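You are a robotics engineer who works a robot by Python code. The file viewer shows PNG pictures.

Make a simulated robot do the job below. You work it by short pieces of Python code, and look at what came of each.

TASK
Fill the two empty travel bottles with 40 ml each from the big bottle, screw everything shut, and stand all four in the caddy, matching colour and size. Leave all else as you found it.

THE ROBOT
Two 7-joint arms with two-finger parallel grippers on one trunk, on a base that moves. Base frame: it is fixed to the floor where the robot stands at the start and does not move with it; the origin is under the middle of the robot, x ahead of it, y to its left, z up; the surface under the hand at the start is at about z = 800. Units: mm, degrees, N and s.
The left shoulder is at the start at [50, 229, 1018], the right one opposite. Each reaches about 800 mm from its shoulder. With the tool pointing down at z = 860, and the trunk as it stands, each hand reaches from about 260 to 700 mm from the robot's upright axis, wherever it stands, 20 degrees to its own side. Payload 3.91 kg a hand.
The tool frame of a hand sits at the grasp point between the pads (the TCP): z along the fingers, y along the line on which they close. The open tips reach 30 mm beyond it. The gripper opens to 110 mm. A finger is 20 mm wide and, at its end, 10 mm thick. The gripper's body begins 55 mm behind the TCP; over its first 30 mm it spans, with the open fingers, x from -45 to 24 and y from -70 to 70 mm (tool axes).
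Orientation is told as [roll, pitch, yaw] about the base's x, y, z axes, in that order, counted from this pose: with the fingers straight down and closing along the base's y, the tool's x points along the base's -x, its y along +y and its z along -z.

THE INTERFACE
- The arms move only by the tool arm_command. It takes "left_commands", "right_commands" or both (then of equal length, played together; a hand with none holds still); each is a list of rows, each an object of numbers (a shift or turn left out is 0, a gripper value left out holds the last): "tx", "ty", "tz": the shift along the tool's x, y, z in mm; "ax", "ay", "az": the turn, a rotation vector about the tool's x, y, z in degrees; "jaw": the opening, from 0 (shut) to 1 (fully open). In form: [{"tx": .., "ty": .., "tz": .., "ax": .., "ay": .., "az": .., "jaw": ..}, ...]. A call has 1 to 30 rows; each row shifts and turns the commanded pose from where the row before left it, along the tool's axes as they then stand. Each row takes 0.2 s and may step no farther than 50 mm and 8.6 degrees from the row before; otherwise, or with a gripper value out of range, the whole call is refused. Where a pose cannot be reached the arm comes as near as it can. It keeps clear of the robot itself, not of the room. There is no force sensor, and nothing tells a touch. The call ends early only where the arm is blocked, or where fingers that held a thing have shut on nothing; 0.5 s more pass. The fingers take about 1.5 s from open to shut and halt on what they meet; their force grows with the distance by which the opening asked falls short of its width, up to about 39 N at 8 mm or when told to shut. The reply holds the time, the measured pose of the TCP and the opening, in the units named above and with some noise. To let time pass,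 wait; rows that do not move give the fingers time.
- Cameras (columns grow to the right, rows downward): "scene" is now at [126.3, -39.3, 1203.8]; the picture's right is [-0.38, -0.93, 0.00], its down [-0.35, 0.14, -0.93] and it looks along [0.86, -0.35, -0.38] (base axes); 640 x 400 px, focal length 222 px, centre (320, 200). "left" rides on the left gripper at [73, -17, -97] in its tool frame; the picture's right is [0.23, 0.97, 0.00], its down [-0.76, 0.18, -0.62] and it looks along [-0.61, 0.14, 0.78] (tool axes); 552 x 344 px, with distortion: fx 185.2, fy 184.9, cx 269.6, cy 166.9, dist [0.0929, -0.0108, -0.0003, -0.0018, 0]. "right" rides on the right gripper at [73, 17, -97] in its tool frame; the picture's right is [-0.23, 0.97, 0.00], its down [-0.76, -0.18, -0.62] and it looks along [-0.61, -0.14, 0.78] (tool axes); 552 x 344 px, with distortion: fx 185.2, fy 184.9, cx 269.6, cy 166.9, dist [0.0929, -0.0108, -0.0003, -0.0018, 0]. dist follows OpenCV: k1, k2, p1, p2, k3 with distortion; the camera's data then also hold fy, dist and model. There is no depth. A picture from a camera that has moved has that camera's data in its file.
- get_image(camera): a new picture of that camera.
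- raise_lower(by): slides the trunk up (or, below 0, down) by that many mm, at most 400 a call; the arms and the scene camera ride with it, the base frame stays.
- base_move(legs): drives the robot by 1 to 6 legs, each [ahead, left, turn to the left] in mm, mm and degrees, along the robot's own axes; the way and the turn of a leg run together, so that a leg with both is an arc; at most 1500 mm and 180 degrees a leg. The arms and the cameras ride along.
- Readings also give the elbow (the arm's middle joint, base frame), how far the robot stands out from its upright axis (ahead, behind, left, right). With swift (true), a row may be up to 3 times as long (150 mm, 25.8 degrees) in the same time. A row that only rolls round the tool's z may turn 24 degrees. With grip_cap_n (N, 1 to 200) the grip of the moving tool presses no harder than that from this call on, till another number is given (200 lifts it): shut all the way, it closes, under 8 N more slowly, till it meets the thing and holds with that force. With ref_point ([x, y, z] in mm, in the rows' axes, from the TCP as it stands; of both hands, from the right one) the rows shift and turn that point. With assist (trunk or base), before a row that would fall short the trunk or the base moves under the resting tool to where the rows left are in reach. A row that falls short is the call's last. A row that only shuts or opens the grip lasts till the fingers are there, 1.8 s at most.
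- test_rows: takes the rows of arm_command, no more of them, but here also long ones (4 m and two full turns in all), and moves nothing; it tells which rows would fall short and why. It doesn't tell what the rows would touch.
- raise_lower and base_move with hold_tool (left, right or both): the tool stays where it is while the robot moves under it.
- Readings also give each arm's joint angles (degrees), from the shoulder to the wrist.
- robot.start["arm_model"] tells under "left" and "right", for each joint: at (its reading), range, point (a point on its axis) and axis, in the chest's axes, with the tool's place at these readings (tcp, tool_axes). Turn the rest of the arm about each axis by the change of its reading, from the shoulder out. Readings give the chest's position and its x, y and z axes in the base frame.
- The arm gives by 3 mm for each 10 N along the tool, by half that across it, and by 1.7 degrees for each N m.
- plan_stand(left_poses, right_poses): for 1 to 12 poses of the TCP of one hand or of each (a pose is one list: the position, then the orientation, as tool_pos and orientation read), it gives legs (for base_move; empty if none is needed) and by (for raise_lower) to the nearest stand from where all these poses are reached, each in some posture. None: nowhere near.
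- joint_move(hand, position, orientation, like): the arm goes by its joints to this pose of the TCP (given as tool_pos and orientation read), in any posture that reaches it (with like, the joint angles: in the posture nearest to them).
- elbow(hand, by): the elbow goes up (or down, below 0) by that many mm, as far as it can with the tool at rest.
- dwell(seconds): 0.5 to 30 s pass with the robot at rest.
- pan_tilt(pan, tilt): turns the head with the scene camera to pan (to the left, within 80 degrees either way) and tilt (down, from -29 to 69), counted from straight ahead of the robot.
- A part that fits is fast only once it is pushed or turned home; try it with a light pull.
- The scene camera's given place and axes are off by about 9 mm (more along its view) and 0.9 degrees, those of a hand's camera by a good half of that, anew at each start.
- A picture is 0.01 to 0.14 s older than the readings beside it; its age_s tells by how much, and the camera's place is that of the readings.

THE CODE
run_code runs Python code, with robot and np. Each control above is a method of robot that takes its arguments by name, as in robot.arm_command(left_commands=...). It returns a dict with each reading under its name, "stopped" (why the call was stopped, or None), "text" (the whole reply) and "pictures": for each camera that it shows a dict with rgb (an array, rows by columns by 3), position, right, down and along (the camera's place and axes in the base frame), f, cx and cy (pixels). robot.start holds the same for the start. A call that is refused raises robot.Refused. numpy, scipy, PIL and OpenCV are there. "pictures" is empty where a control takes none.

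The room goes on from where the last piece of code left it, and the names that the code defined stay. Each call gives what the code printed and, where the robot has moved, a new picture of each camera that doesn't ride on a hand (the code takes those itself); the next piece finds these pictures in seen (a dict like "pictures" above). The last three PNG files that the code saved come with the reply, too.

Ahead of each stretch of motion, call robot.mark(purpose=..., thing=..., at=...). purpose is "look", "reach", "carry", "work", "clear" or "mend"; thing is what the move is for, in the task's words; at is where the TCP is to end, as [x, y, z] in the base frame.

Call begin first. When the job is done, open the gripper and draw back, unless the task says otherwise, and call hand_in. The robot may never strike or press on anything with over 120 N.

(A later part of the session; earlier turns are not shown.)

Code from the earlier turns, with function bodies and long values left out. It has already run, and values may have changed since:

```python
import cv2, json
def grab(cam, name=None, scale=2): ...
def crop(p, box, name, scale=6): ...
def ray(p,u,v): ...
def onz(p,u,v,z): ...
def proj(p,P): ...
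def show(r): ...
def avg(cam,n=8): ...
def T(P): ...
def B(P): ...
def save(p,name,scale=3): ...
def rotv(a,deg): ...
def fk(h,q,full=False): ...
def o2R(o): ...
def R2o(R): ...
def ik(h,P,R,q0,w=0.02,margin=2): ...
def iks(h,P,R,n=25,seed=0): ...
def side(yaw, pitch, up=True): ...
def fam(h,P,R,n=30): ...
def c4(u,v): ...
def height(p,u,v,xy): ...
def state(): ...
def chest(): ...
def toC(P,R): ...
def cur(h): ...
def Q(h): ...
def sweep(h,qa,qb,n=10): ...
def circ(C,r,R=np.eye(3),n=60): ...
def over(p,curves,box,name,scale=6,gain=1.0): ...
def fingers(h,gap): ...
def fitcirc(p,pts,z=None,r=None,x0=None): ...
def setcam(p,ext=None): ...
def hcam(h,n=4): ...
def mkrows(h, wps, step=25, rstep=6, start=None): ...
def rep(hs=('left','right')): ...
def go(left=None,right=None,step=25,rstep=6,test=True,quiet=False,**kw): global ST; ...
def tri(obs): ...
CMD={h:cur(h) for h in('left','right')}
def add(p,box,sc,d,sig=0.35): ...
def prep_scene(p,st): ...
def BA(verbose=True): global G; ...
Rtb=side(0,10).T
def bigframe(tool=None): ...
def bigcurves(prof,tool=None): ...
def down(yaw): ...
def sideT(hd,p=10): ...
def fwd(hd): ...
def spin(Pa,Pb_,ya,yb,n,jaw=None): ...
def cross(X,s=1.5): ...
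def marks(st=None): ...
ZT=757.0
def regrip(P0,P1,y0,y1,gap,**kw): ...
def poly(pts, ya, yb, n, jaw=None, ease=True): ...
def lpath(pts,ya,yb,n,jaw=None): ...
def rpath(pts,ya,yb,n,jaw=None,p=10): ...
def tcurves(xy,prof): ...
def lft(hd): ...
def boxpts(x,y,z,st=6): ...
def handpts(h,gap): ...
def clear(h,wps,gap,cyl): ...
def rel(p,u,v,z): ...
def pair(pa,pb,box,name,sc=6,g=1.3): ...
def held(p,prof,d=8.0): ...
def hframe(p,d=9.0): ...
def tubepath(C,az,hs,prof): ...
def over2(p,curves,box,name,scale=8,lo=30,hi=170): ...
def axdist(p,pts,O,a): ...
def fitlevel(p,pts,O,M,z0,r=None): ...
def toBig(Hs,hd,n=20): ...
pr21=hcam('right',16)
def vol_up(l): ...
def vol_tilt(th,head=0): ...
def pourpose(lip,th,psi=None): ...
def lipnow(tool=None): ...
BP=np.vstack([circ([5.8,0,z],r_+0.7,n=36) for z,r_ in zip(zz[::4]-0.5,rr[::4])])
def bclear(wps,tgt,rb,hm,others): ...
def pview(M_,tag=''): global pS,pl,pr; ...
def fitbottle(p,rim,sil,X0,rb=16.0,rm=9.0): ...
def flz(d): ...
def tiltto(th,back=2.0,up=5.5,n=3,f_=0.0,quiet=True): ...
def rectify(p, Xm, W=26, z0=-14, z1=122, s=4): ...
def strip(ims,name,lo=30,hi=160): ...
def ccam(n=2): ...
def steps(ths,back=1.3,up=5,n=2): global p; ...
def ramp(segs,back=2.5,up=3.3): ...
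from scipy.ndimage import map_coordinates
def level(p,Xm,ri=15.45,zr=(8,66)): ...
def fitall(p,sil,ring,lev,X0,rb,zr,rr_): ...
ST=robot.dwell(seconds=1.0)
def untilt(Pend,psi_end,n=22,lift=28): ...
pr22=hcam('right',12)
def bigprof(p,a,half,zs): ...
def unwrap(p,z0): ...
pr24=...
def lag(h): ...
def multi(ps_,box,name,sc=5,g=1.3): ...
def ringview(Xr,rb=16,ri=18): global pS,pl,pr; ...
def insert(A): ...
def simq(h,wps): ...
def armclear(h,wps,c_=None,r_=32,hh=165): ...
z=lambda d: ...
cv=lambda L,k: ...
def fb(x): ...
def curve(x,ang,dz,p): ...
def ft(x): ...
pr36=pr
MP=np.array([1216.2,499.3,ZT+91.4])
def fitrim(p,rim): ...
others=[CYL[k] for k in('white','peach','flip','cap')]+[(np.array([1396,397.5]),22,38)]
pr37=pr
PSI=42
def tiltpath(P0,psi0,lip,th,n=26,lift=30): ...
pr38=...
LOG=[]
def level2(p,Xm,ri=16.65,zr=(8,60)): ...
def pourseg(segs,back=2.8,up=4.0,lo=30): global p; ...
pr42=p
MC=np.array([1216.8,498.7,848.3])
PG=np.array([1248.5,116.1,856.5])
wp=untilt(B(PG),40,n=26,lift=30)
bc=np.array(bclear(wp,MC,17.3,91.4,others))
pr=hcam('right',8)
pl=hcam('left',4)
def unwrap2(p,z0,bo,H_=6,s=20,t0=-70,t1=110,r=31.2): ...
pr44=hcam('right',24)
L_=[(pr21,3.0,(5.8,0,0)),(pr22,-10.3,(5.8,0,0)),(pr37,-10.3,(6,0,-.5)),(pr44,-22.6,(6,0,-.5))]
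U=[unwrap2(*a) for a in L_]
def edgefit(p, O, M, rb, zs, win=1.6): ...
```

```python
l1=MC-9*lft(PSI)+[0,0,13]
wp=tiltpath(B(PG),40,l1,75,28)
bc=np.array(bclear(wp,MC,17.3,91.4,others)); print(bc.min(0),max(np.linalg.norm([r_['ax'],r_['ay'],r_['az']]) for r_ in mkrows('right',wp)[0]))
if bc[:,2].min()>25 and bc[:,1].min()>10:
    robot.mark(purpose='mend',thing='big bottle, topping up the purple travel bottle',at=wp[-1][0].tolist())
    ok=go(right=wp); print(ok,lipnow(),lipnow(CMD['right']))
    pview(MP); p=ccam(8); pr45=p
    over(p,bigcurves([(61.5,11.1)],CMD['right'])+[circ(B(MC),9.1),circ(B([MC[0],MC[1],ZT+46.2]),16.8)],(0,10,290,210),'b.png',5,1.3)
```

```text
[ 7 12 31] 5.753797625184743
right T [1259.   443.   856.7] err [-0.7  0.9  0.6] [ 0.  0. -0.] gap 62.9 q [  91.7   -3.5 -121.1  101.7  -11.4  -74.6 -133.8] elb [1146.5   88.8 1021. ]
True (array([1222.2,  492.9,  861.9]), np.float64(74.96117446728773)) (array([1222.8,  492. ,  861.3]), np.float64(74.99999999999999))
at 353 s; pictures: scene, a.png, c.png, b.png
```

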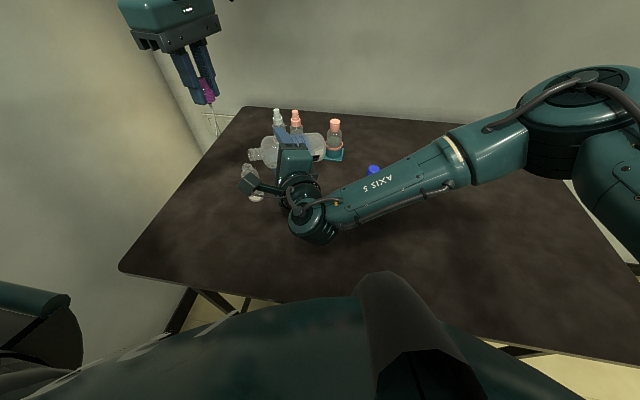

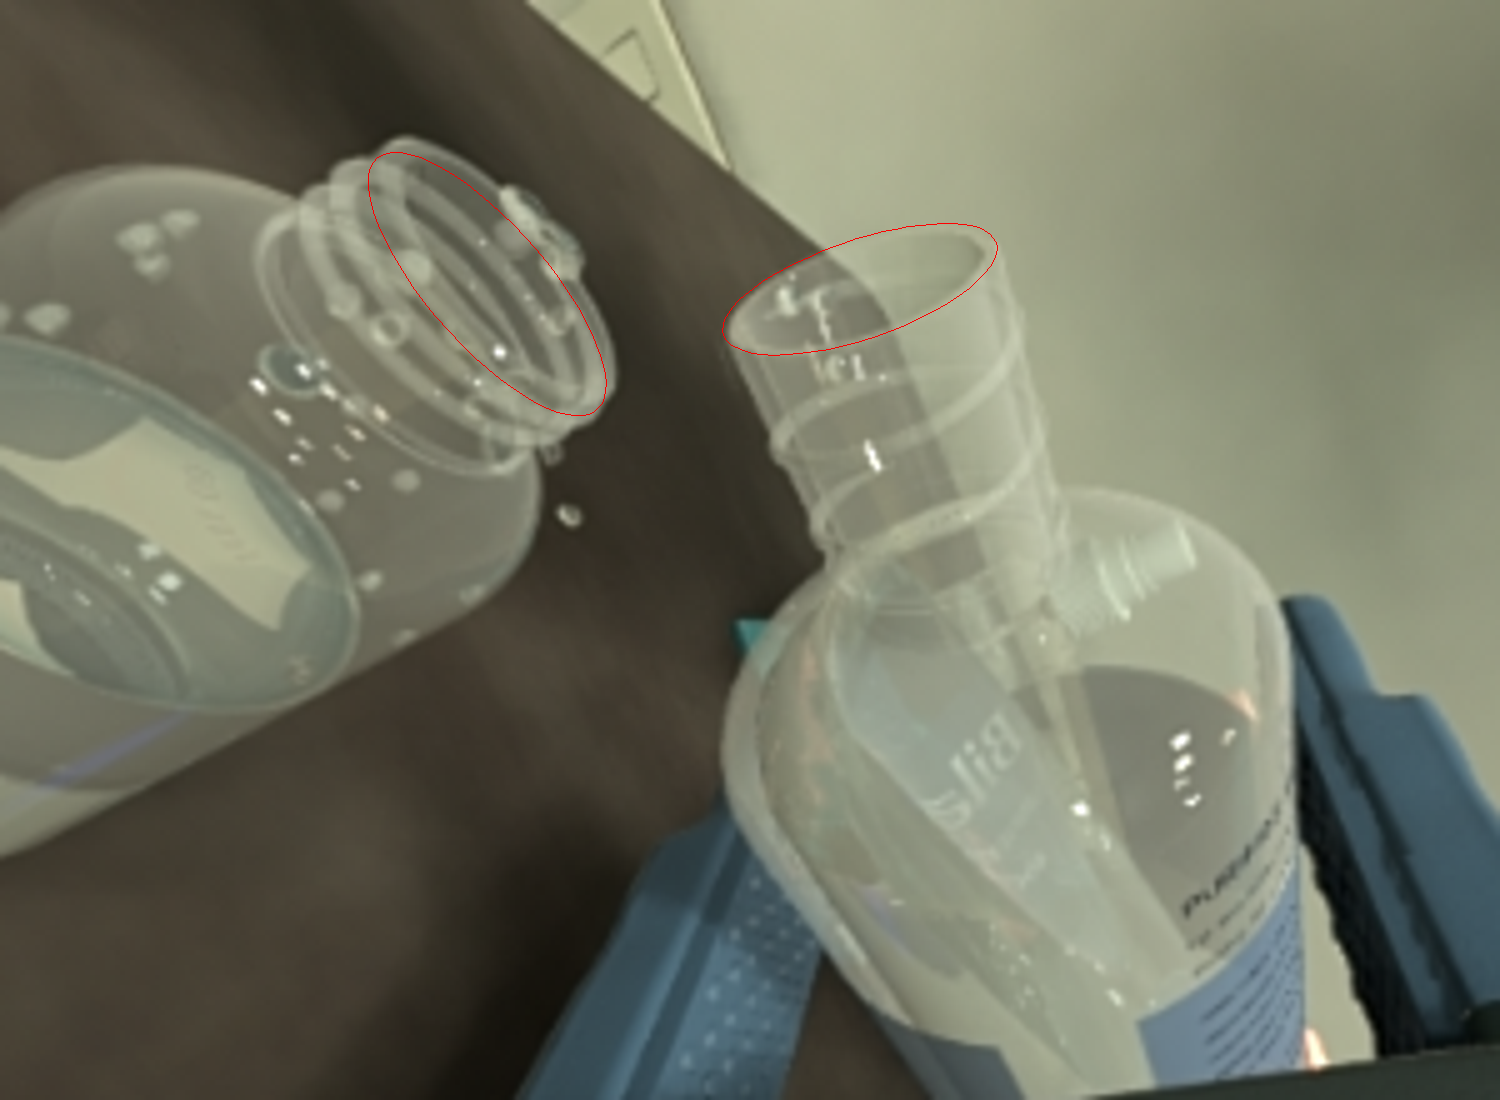

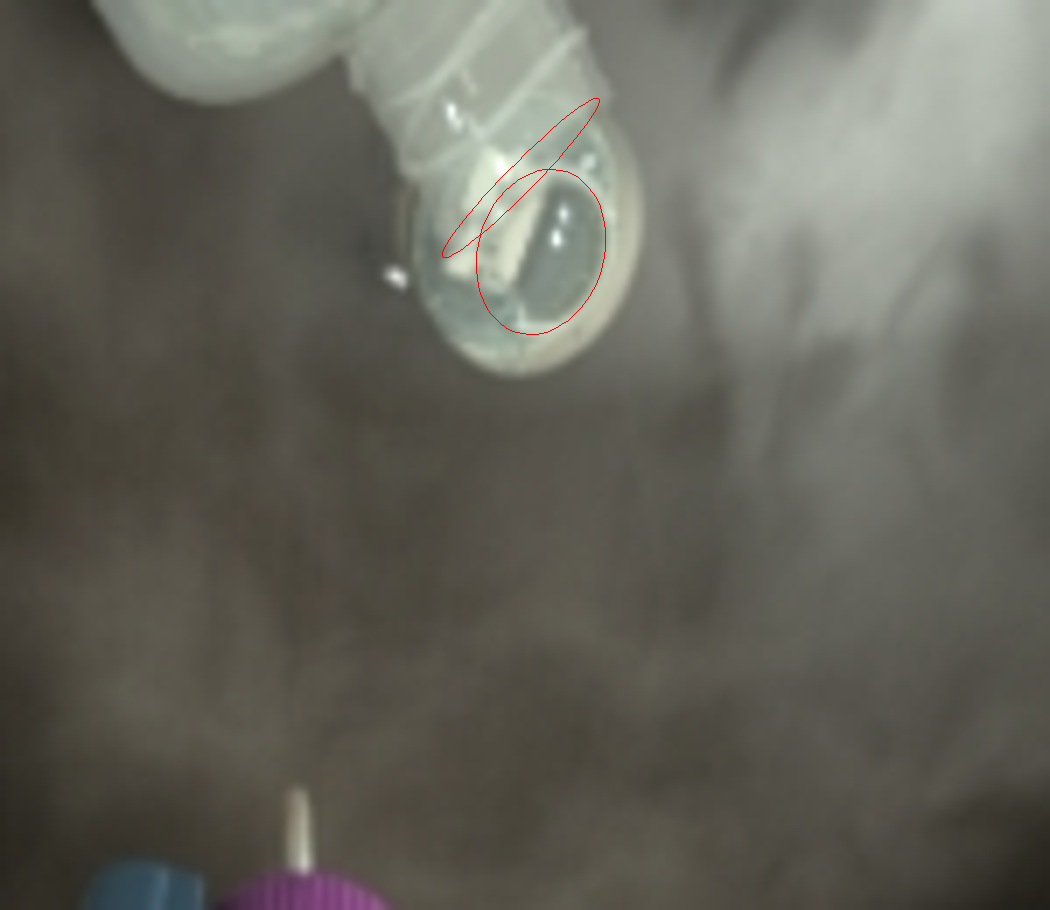

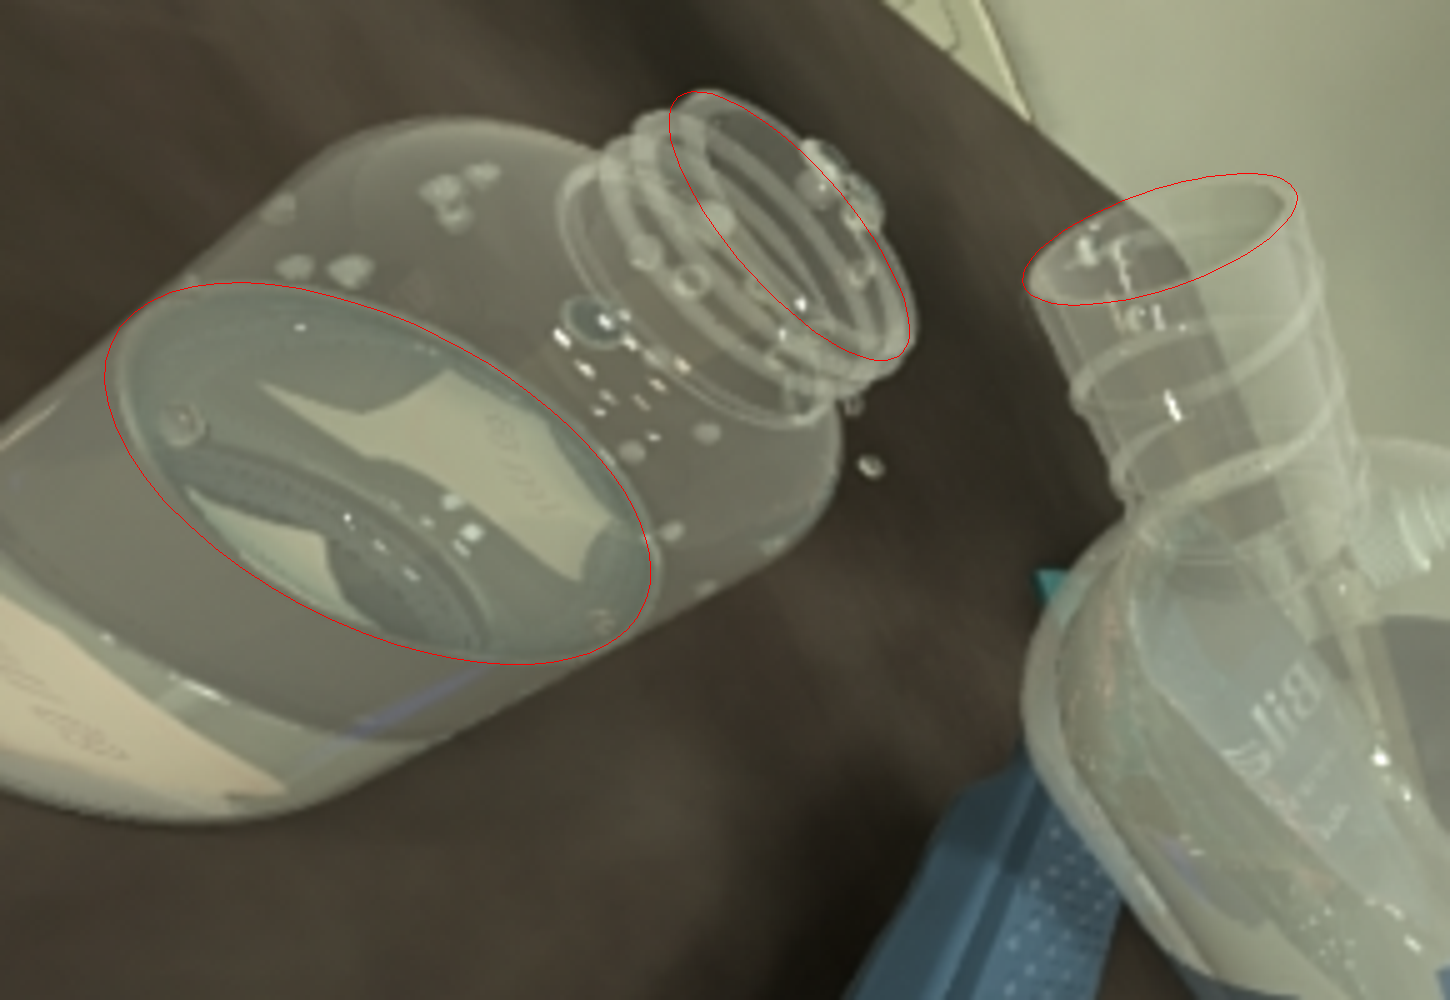

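```python
MV=MC+[0,0,0.6]-0.3*lft(PSI); MC=MV-0.7*fwd(PSI)
robot.mark(purpose='mend',thing='big bottle, topping up the purple travel bottle',at=pourpose(MC,84)[0].tolist())
def level3(p,Xm,zr=(42,58)):
    O=B([Xm[0],Xm[1],Xm[2]-91.4]); d=O-p['position']; a0=np.arctan2(d[1],d[0]); im=p['rgbf'].astype(np.float32); best=None
    zs=np.arange(zr[0],zr[1],0.1)
    for ri in (13.6,14,14.4,16.4,16.8,17.2):
        t,z_=np.meshgrid(np.r_[a0+np.linspace(-0.9,0.9,25),a0+np.pi+np.linspace(-0.9,0.9,25)],zs); P=O+np.stack([ri*np.cos(t),ri*np.sin(t),z_],-1)
        uv=(proj(p,P.reshape(-1,3))-0.5).reshape(*t.shape,2).astype(np.float32); v=cv2.remap(im,uv[...,0],uv[...,1],cv2.INTER_LINEAR)
        e=np.sqrt(np.linalg.norm(v[14:]-v[:-14],axis=2)); g=e[:,:25].mean(1)*e[:,25:].mean(1); k=g.argmax()
        if best is None or g[k]>best[2]: best=(round(float(zs[k+7]),1),ri,round(float(g[k]),1))
    return best
def track(p):
    a=rectify(p,MV,s=6).mean(2); r_=cv2.matchTemplate(a[165:385,15:297],TPL,cv2.TM_CCOEFF_NORMED); y,x=np.unravel_index(r_.argmax(),r_.shape)
    d=T(B(MV)-p['position']); d[2]=0; d/=np.linalg.norm(d)
    return MV+(x-25)/6*np.array([d[1],-d[0],0])+[0,0,-(y-35)/6],round(float(r_.max()),2)
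tiltto(82.4,back=3,up=3.8,n=7)
p=ccam(3); TPL=rectify(p,MV,s=6).mean(2)[200:350,40:272]; L0=level3(p,MV); print('L0',L0,lipnow()); LOG2=[p]
def seg(segs):
    global p
    ramp(segs,back=3,up=3.9); p=ccam(1); X,sc=track(p); lv=level3(p,X); LOG2.append(p); print(round(segs[-1][0],2),ST['t'],round(lipnow()[1],2),flz(X-MV),sc,lv); return lv[0]
th=84.1; L=seg([(83.3,5),(th,24)]); tgt=46.2+3.3 if abs(L0[0]-46.2)>1.5 else L0[0]+3.3; t0=ST['t']
for i in range(6):
    if L>=tgt-0.15 or ST['t']-t0>8: break
    n=int(np.clip((tgt-L)/0.7*5-2,1,12)); th+=0.02*n; L=seg([(th,n)])
ramp([(th-1.2,2),(th-3.5,3)],back=3,up=4.6)
p=ccam(4); pr46=p; X,sc=track(p); print(flz(X-MV),sc,level3(p,X))
strip([rectify(q,MV,s=5) for q in LOG2[:2]+LOG2[-2:]]+[rectify(p,MV,s=5)],'b.png'); over2(p,[],(0,10,290,190),'a.png',5,30,170)
pl=hcam('left',2); over(pl,[],(230,0,380,130),'c.png',7,1.3)
```

```text
L0 (47.5, 16.4, 19.1) (array([1217. ,  497.2,  851.4]), np.float64(82.17458776238651))
84.1 361.0 84.21 [0.  0.2 0.5] 0.98 (47.0, 16.8, 21.2)
84.34 363.5 84.21 [0.  0.  0.7] 0.98 (47.0, 16.8, 19.5)
84.58 366.0 84.28 [0.  0.  0.8] 0.98 (44.4, 14, 16.4)
84.82 368.7 84.77 [0.1 0.3 0.8] 0.97 (48.8, 17.2, 19.6)
85.06 371.4 84.77 [0.2 1.  1.7] 0.91 (53.5, 17.2, 20.7)
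[0.  0.2 1.3] 0.96 (54.9, 17.2, 19.4)
at 373 s; pictures: scene, b.png, a.png, c.png
```

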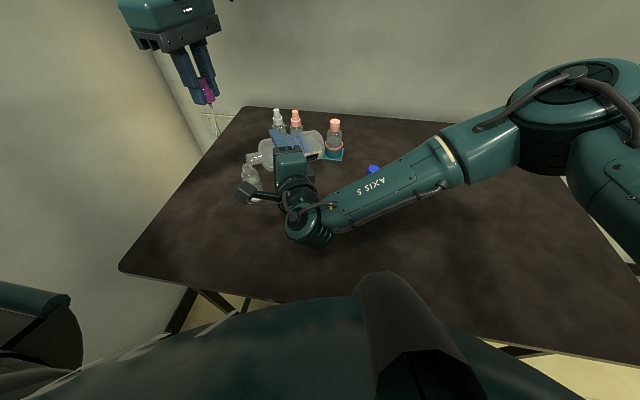

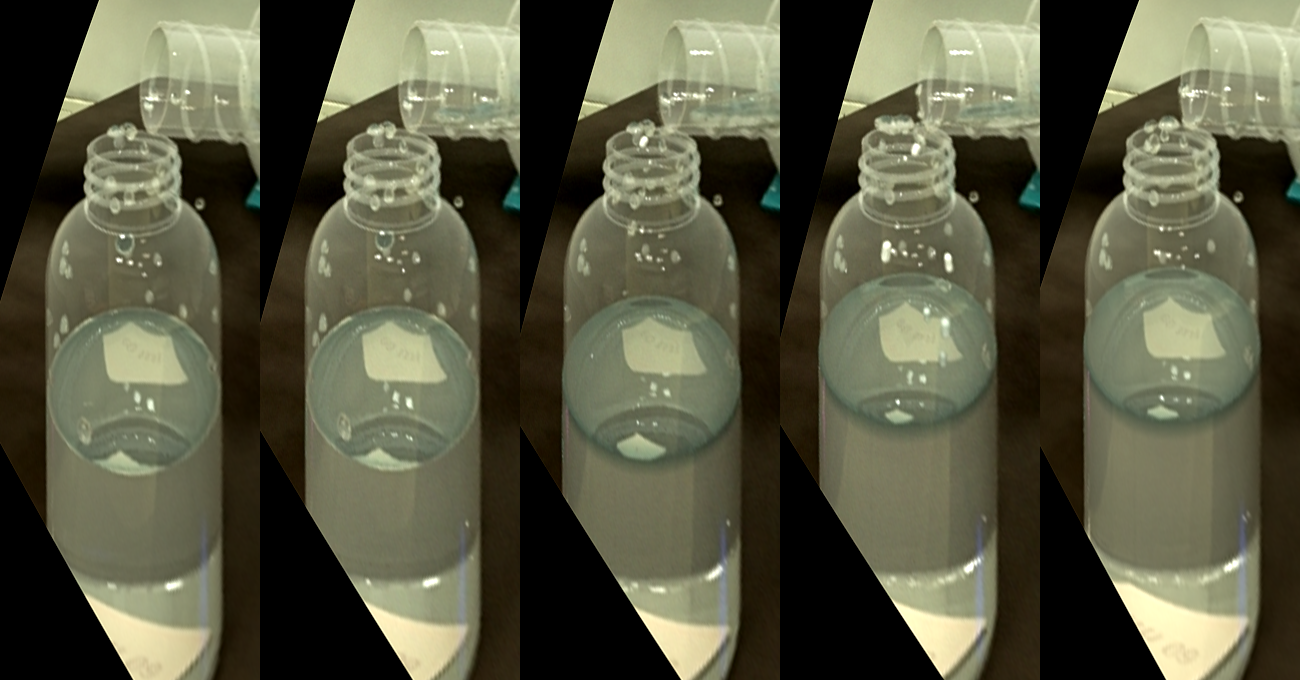

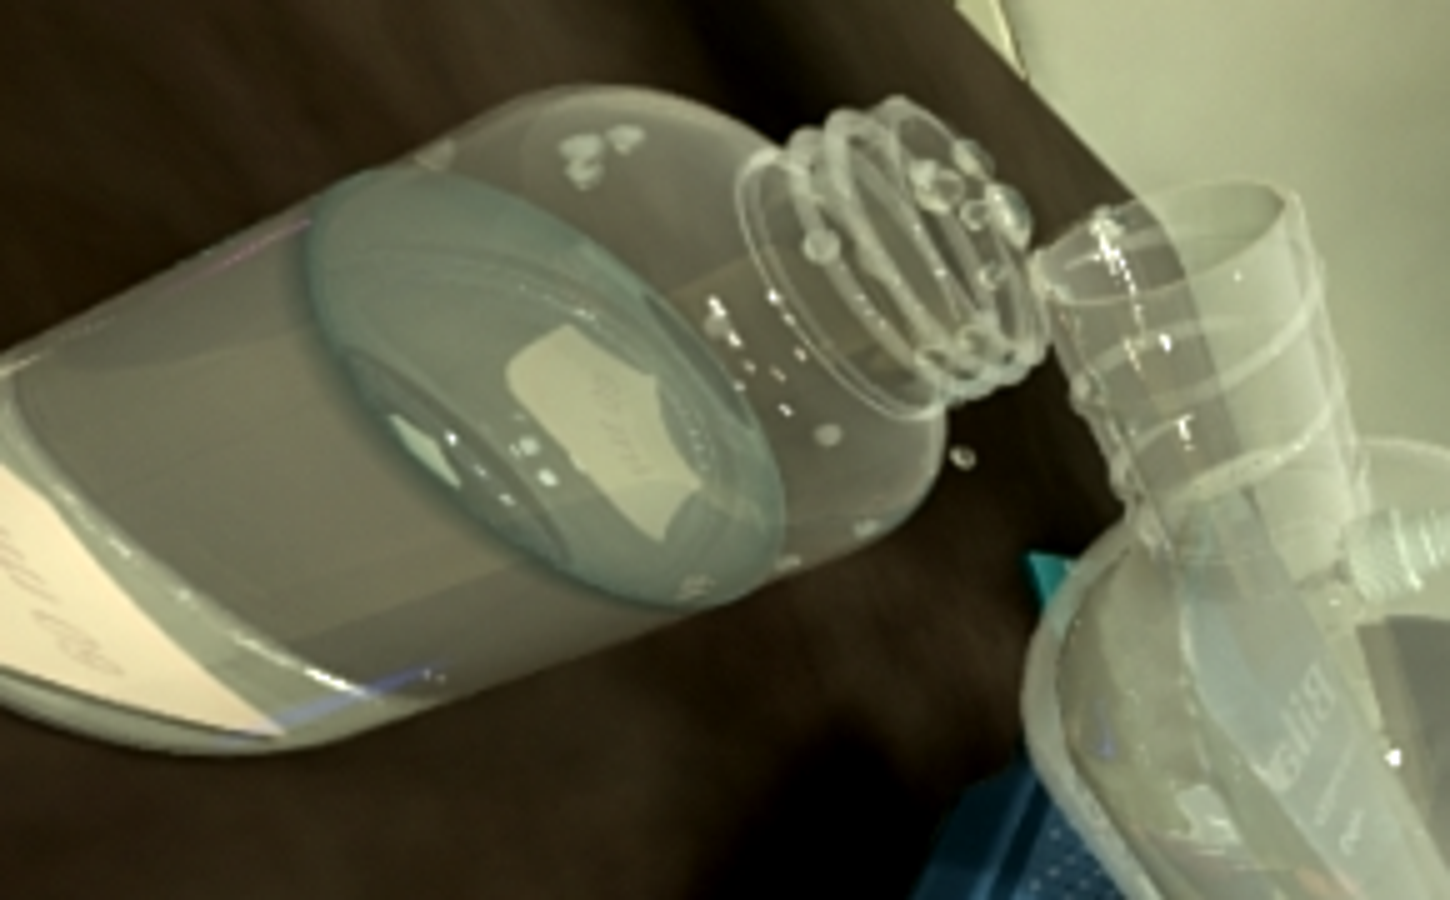

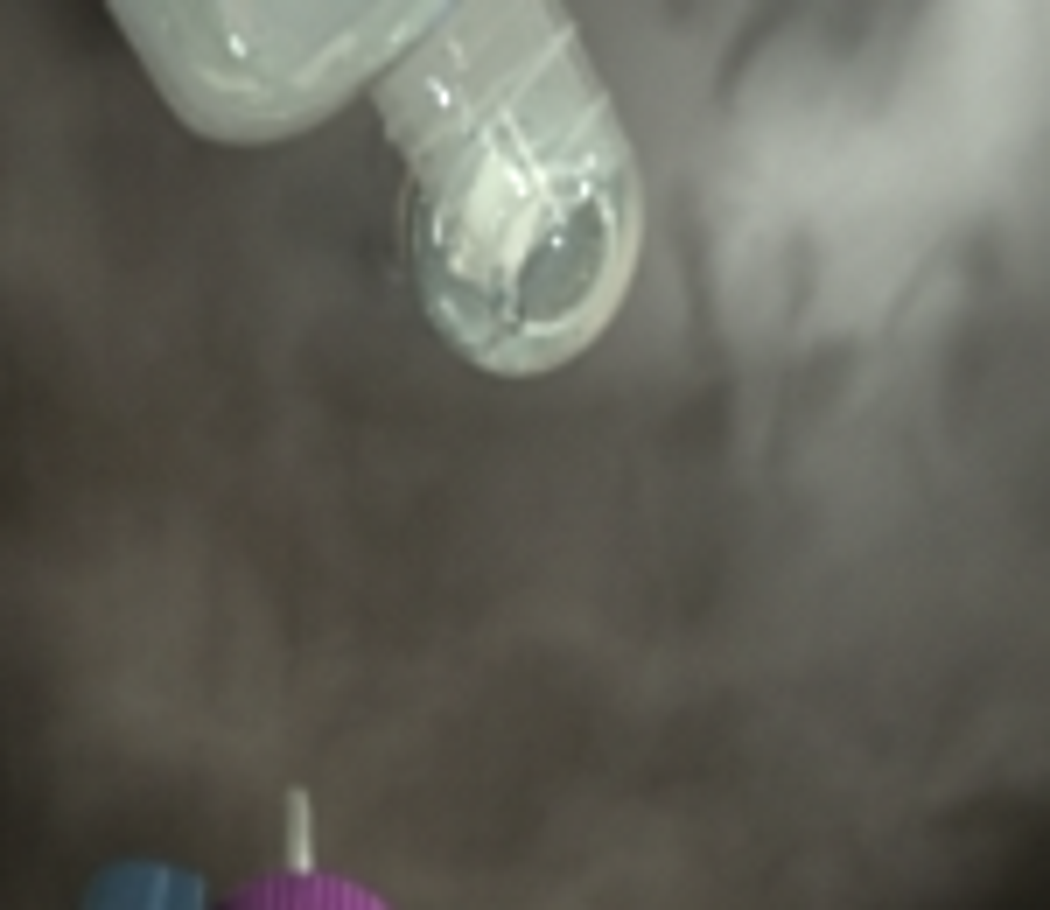

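```python
import time
p=ccam(8); pr47=p; X,sc=track(p); print(flz(X-MV),sc,level3(p,X),lipnow(),lipnow(CMD['right']))
strip([rectify(q,MV,s=5,W=20,z0=0,z1=100) for q in LOG2]+[rectify(p,MV,s=5,W=20,z0=0,z1=100)],'b.png'); over2(p,[],(0,10,290,190),'a.png',5,30,170)
pS=setcam(prep_scene(avg('scene',8),ST)); over(pS,[],(220,140,290,215),'c.png',12,1.5)
```

```text
[0.1 0.3 1.5] 0.96 (54.8, 17.2, 18.4) (array([1216.6,  496.2,  850.9]), np.float64(81.39861336518788)) (array([1218.5,  495.8,  853.5]), np.float64(81.55999999999995))
at 373 s; pictures: b.png, a.png, c.png
```

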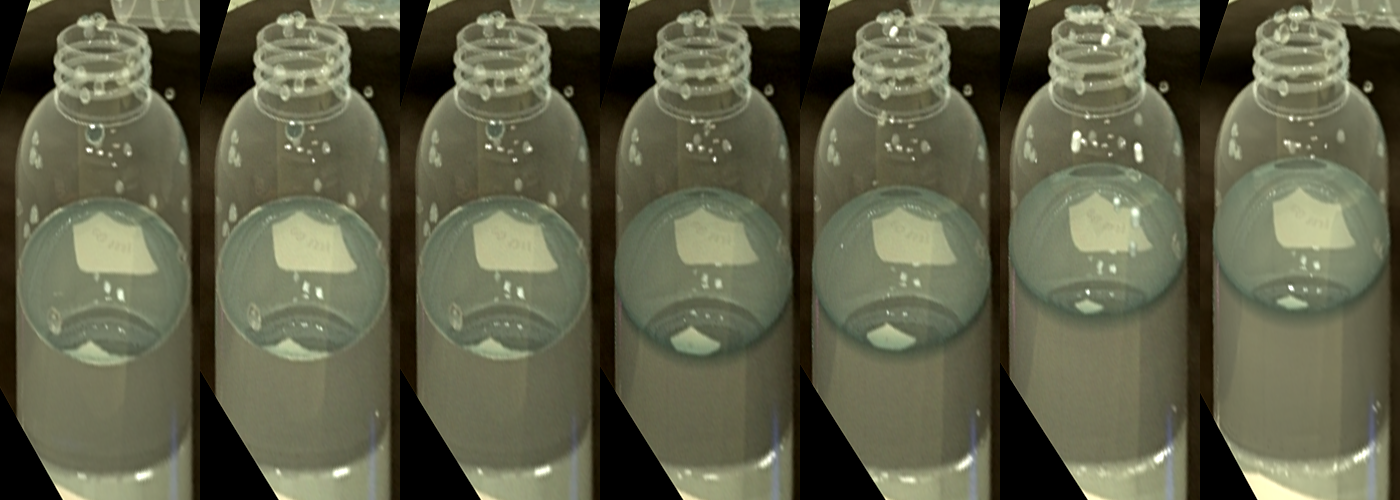

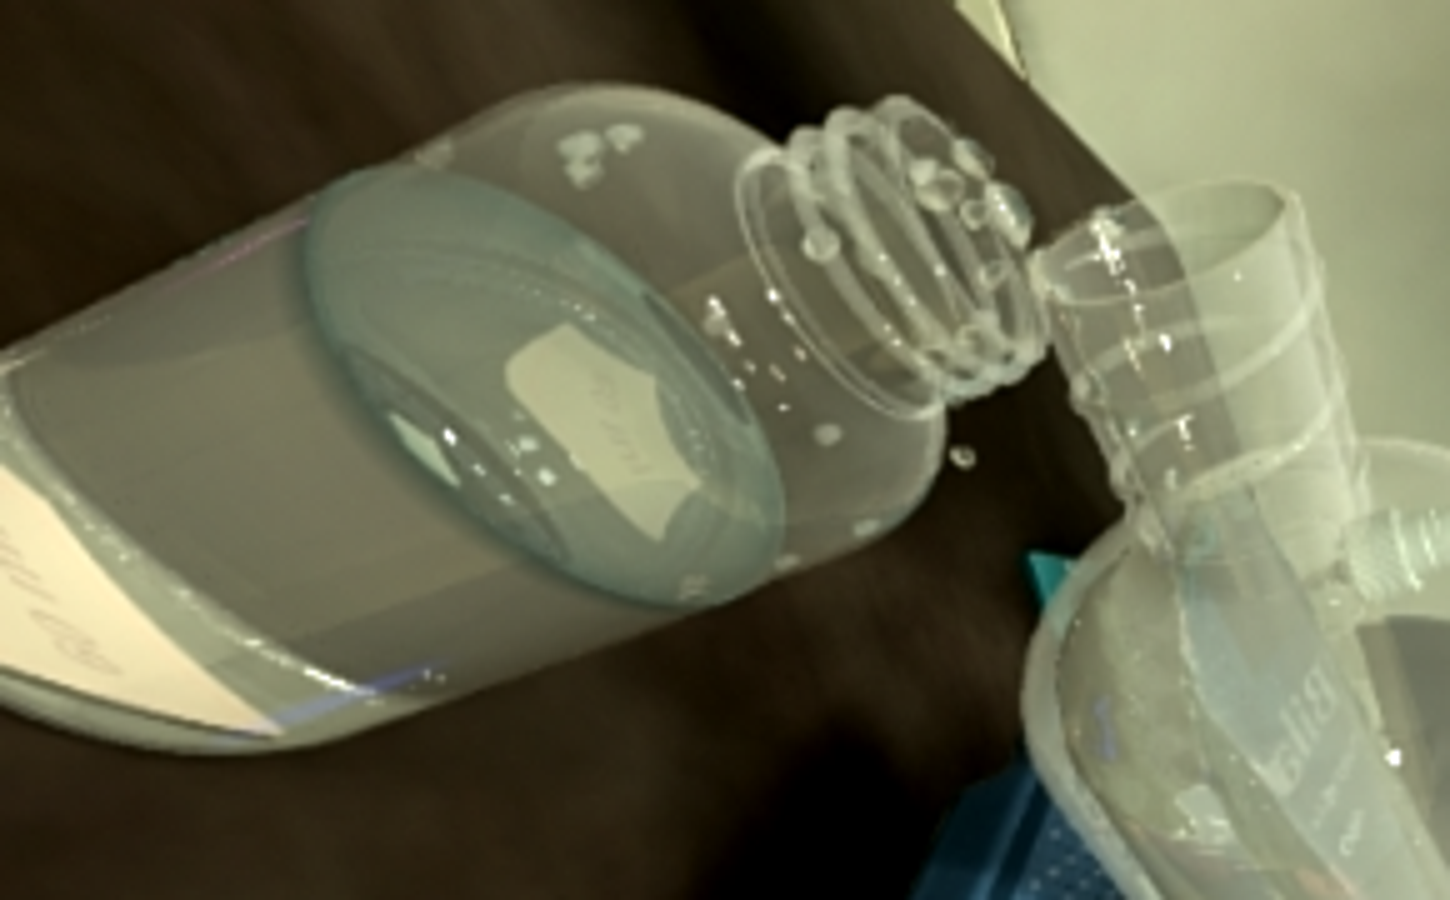

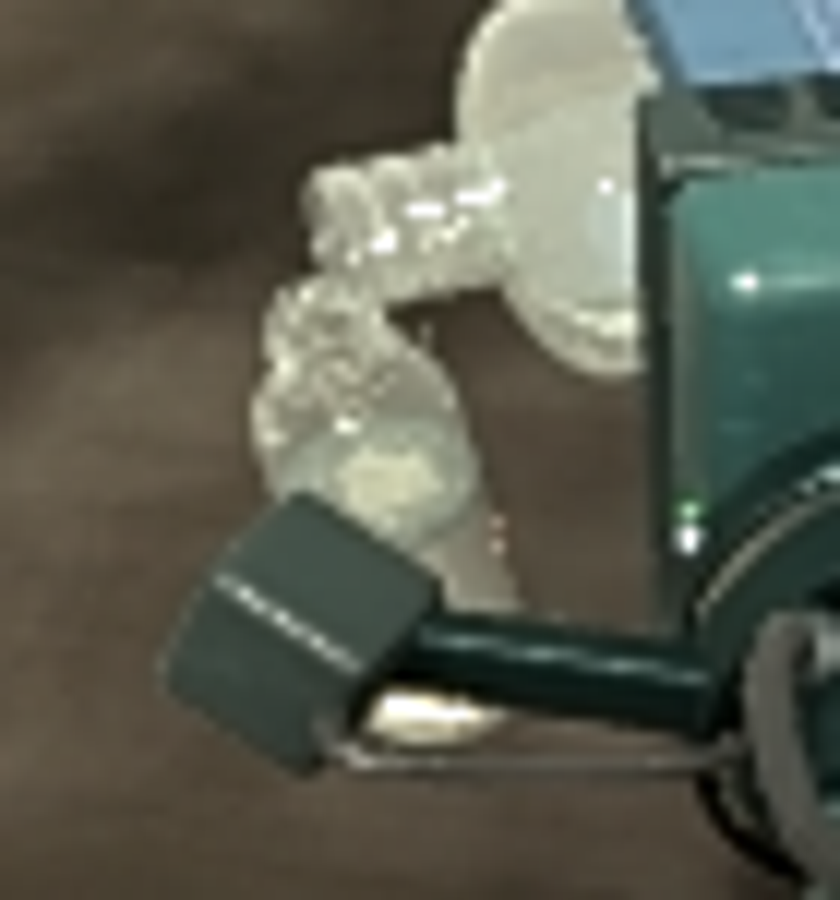

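```python
CMD['right']=cur('right'); MC=np.array([1216.2,498.7,848.3])
wp=untilt(B(PG),40,n=26,lift=30)
bc=np.array(bclear(wp,MC,17.3,91.4,others)); print(bc.T[:,:6],bc.min(0))
if bc[:,2].min()>22 and bc[3:,1].min()>8:
    robot.mark(purpose='carry',thing='big bottle',at=B(PG).tolist())
    ok=go(right=wp); print(ok)
pr=hcam('right',24); pr48=pr; pl=hcam('left',4)
L_=[(pr37,-10.6,(6,0,-.5)),(pr44,-22.6,(6,0,-.5)),(pr48,-24.3,(6,0,-.5))]
U=[unwrap2(*a) for a in L_]
strip([np.vstack([u[0] for u in U])],'a.png',75,145)
multi([pr44,pr48],(200,110,330,235),'c.png',7,1.5)
```

```text
[[44 36 29 23 23 22]
 [ 3  4  8 13 19 25]
 [41 39 35 32 33 35]] [ 0  3 32]
right T [1250.1  117.1  857.8] err [1.6 1.  2.3] [-0.1 -0.2  0.2] gap 62.9 q [ 69.6  72.9 -97.  127.9 -40.5 -19.1 -67.1] elb [ 944.6 -235.6  981.2]
True
at 380 s; pictures: scene, a.png, c.png
```

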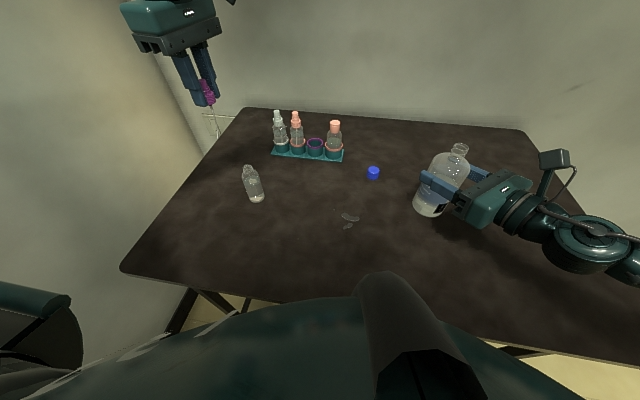

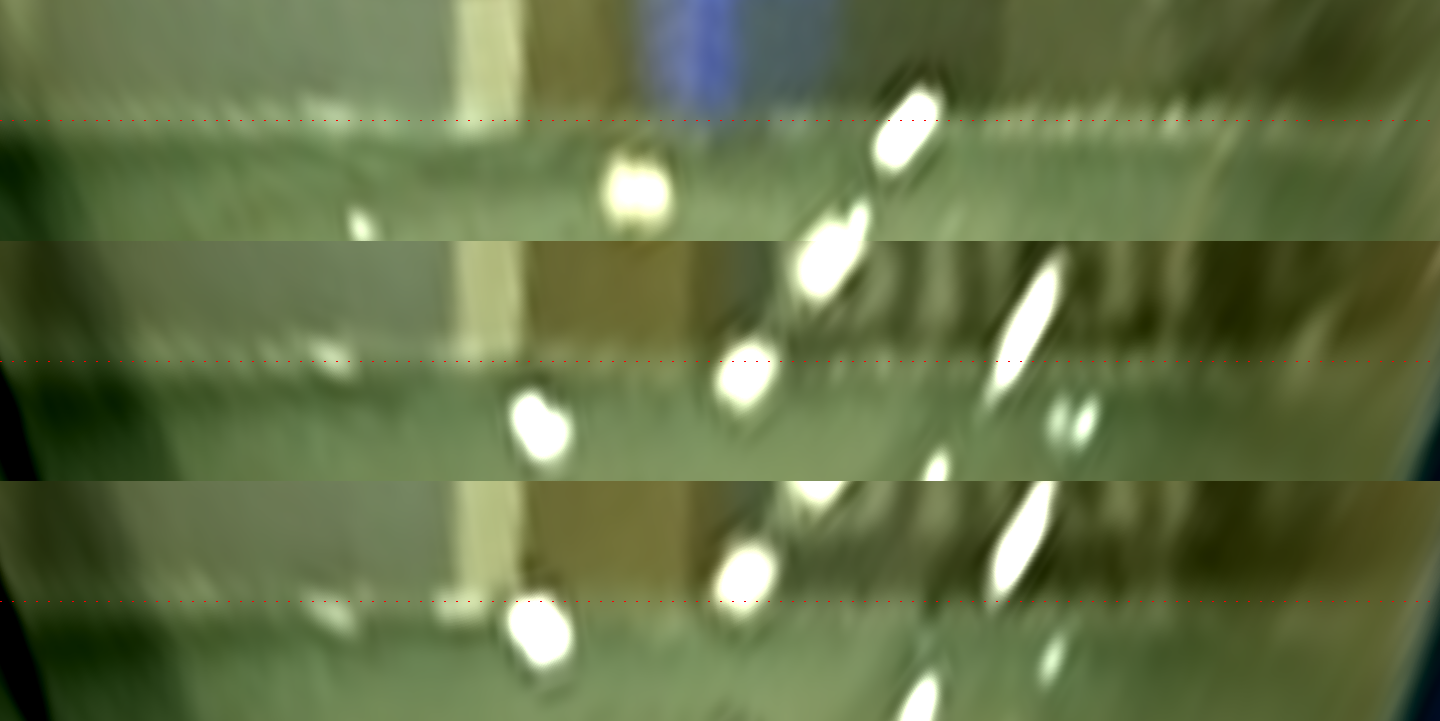

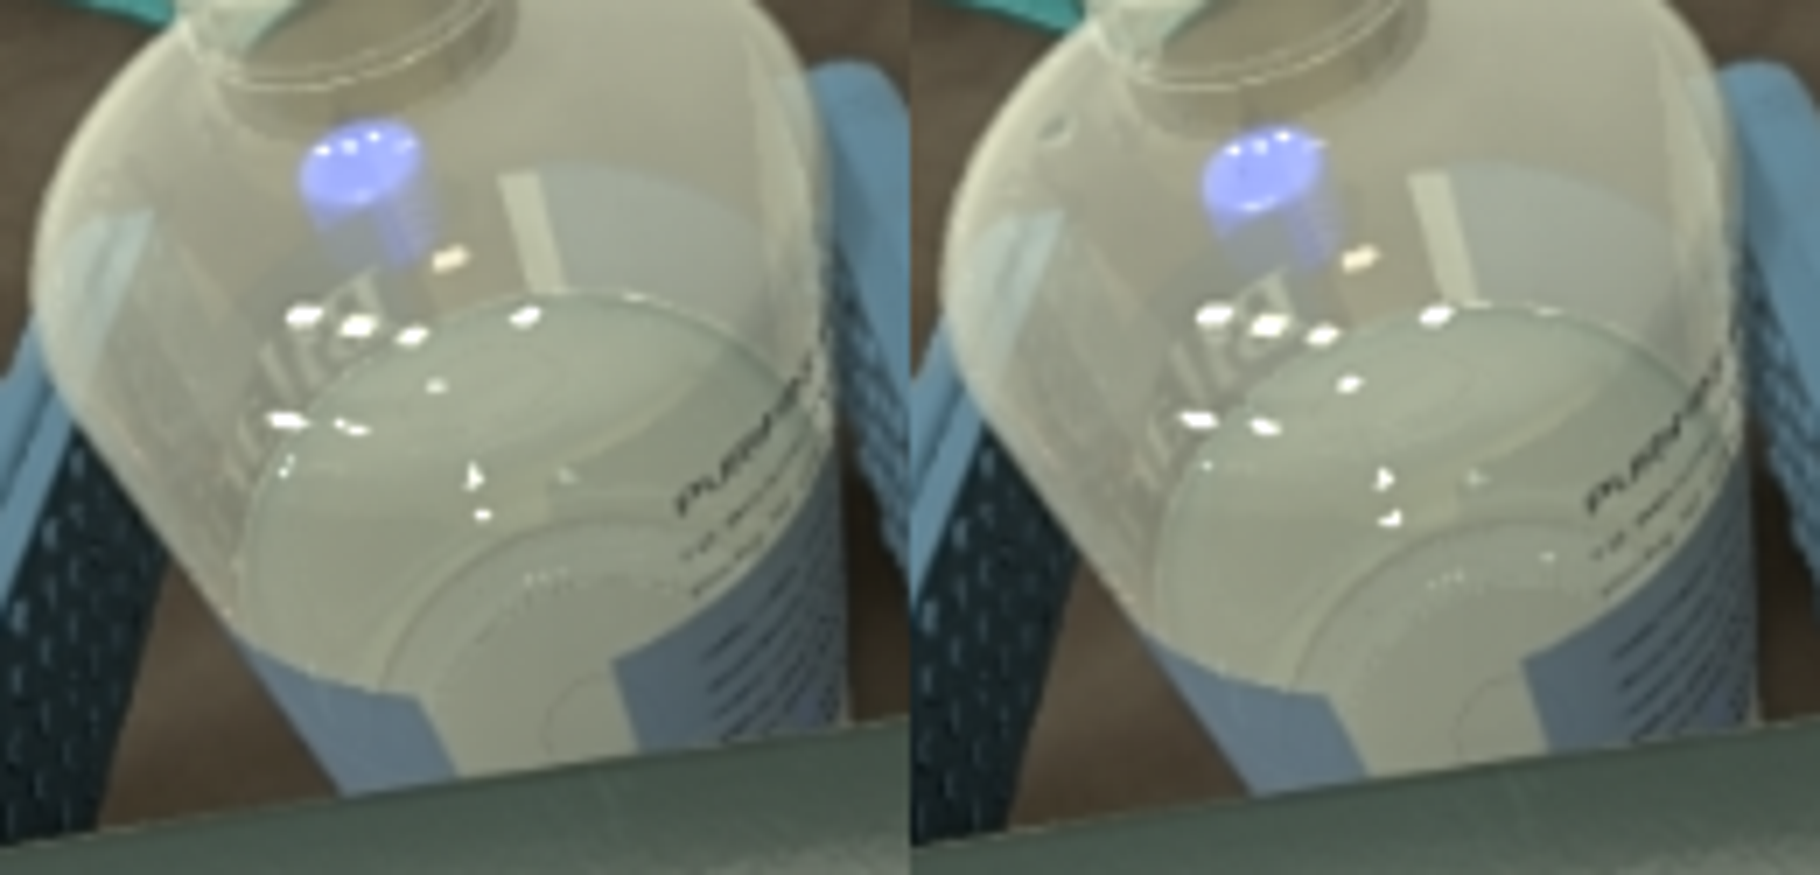

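```python
zz=np.unique(np.round(BP[:,2],1)); prof=[(float(z_),round(float(np.hypot(BP[np.abs(BP[:,2]-z_)<0.06,0]-5.8,BP[np.abs(BP[:,2]-z_)<0.06,1]).max()),1)) for z_ in zz]; print(prof[-30:])
# purple profile check on the empty-bottle picture
PP=[(0,14),(3,16.9),(62,16.9),(65,16.8),(68,16.2),(71,15.1),(74,13.3),(76.5,11),(78,9),(90.3,8.9)]
q=dict(pr42); q['tool']=pr42['st'] and (np.array(pr42['st']['right_tool_pos']),o2R(pr42['st']['right_orientation'])); q=setcam(q)
Ob=q['position']+(B([1216.97,498.46,756.83])-q['position'])*16.9/17.2
over2(q,[circ(Ob+[0,0,z_],r_) for z_,r_ in PP],(0,10,290,190),'a.png',5,30,170)
BPR=[(20,31.6),(24,31.2),(28,29.5),(32,26.5),(36,21),(39,14),(41,11.3),(61.5,11.1)]
over(pr48,bigcurves(BPR),(170,20,350,200),'b.png',7,1.3)
g=np.arange(-17,17,0.25)+0.125; zs=np.arange(1.0,90.3,0.25)+0.125; Y,Z=np.meshgrid(g,zs)
ri=np.interp(Z,[z_ for z_,_ in PP],[r_ for _,r_ in PP])-np.interp(Z,[74,78],[0.55,1.4]); W=2*np.sqrt(np.maximum(ri**2-Y**2,0))*0.0625/1000
print('brim',W.sum())
for th in range(66,90,2):
    s_,c_=np.sin(np.radians(th)),np.cos(np.radians(th)); h=Z*c_-Y*s_-(90.3*c_-7.5*s_); print(th,[round(W[h<k].sum(),1) for k in(0,1,2,3)])
```

```text
[(1.8, 31.9), (3.8, 31.9), (5.8, 31.9), (7.8, 31.9), (9.8, 31.9), (11.8, 31.9), (13.8, 31.9), (15.8, 31.9), (17.8, 31.9), (19.8, 31.9), (21.8, 31.9), (23.8, 31.2), (25.8, 29.8), (27.8, 28.2), (29.8, 26.3), (31.8, 24.0), (33.8, 21.3), (35.8, 17.8), (37.8, 10.9), (39.8, 10.9), (41.8, 10.9), (43.8, 10.9), (45.8, 10.9), (47.8, 10.9), (49.8, 10.9), (51.8, 10.9), (53.8, 10.9), (55.8, 10.9), (57.8, 10.9), (59.8, 10.9)]
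brim 63.440193452918976
66 [np.float64(54.6), np.float64(55.8), np.float64(57.0), np.float64(58.0)]
68 [np.float64(53.1), np.float64(54.5), np.float64(55.7), np.float64(57.0)]
70 [np.float64(51.3), np.float64(52.8), np.float64(54.3), np.float64(55.7)]
72 [np.float64(49.1), np.float64(50.8), np.float64(52.5), np.float64(54.0)]
74 [np.float64(46.4), np.float64(48.3), np.float64(50.2), np.float64(52.0)]
76 [np.float64(42.9), np.float64(45.1), np.float64(47.3), np.float64(49.4)]
78 [np.float64(38.9), np.float64(41.3), np.float64(43.7), np.float64(46.0)]
80 [np.float64(34.6), np.float64(37.1), np.float64(39.6), np.float64(42.0)]
82 [np.float64(30.2), np.float64(32.7), np.float64(35.2), np.float64(37.8)]
84 [np.float64(25.7), np.float64(28.2), np.float64(30.8), np.float64(33.4)]
86 [np.float64(21.3), np.float64(23.8), np.float64(26.3), np.float64(28.9)]
88 [np.float64(17.1), np.float64(19.4), np.float64(21.9), np.float64(24.4)]
at 380 s; pictures: a.png, b.png
```

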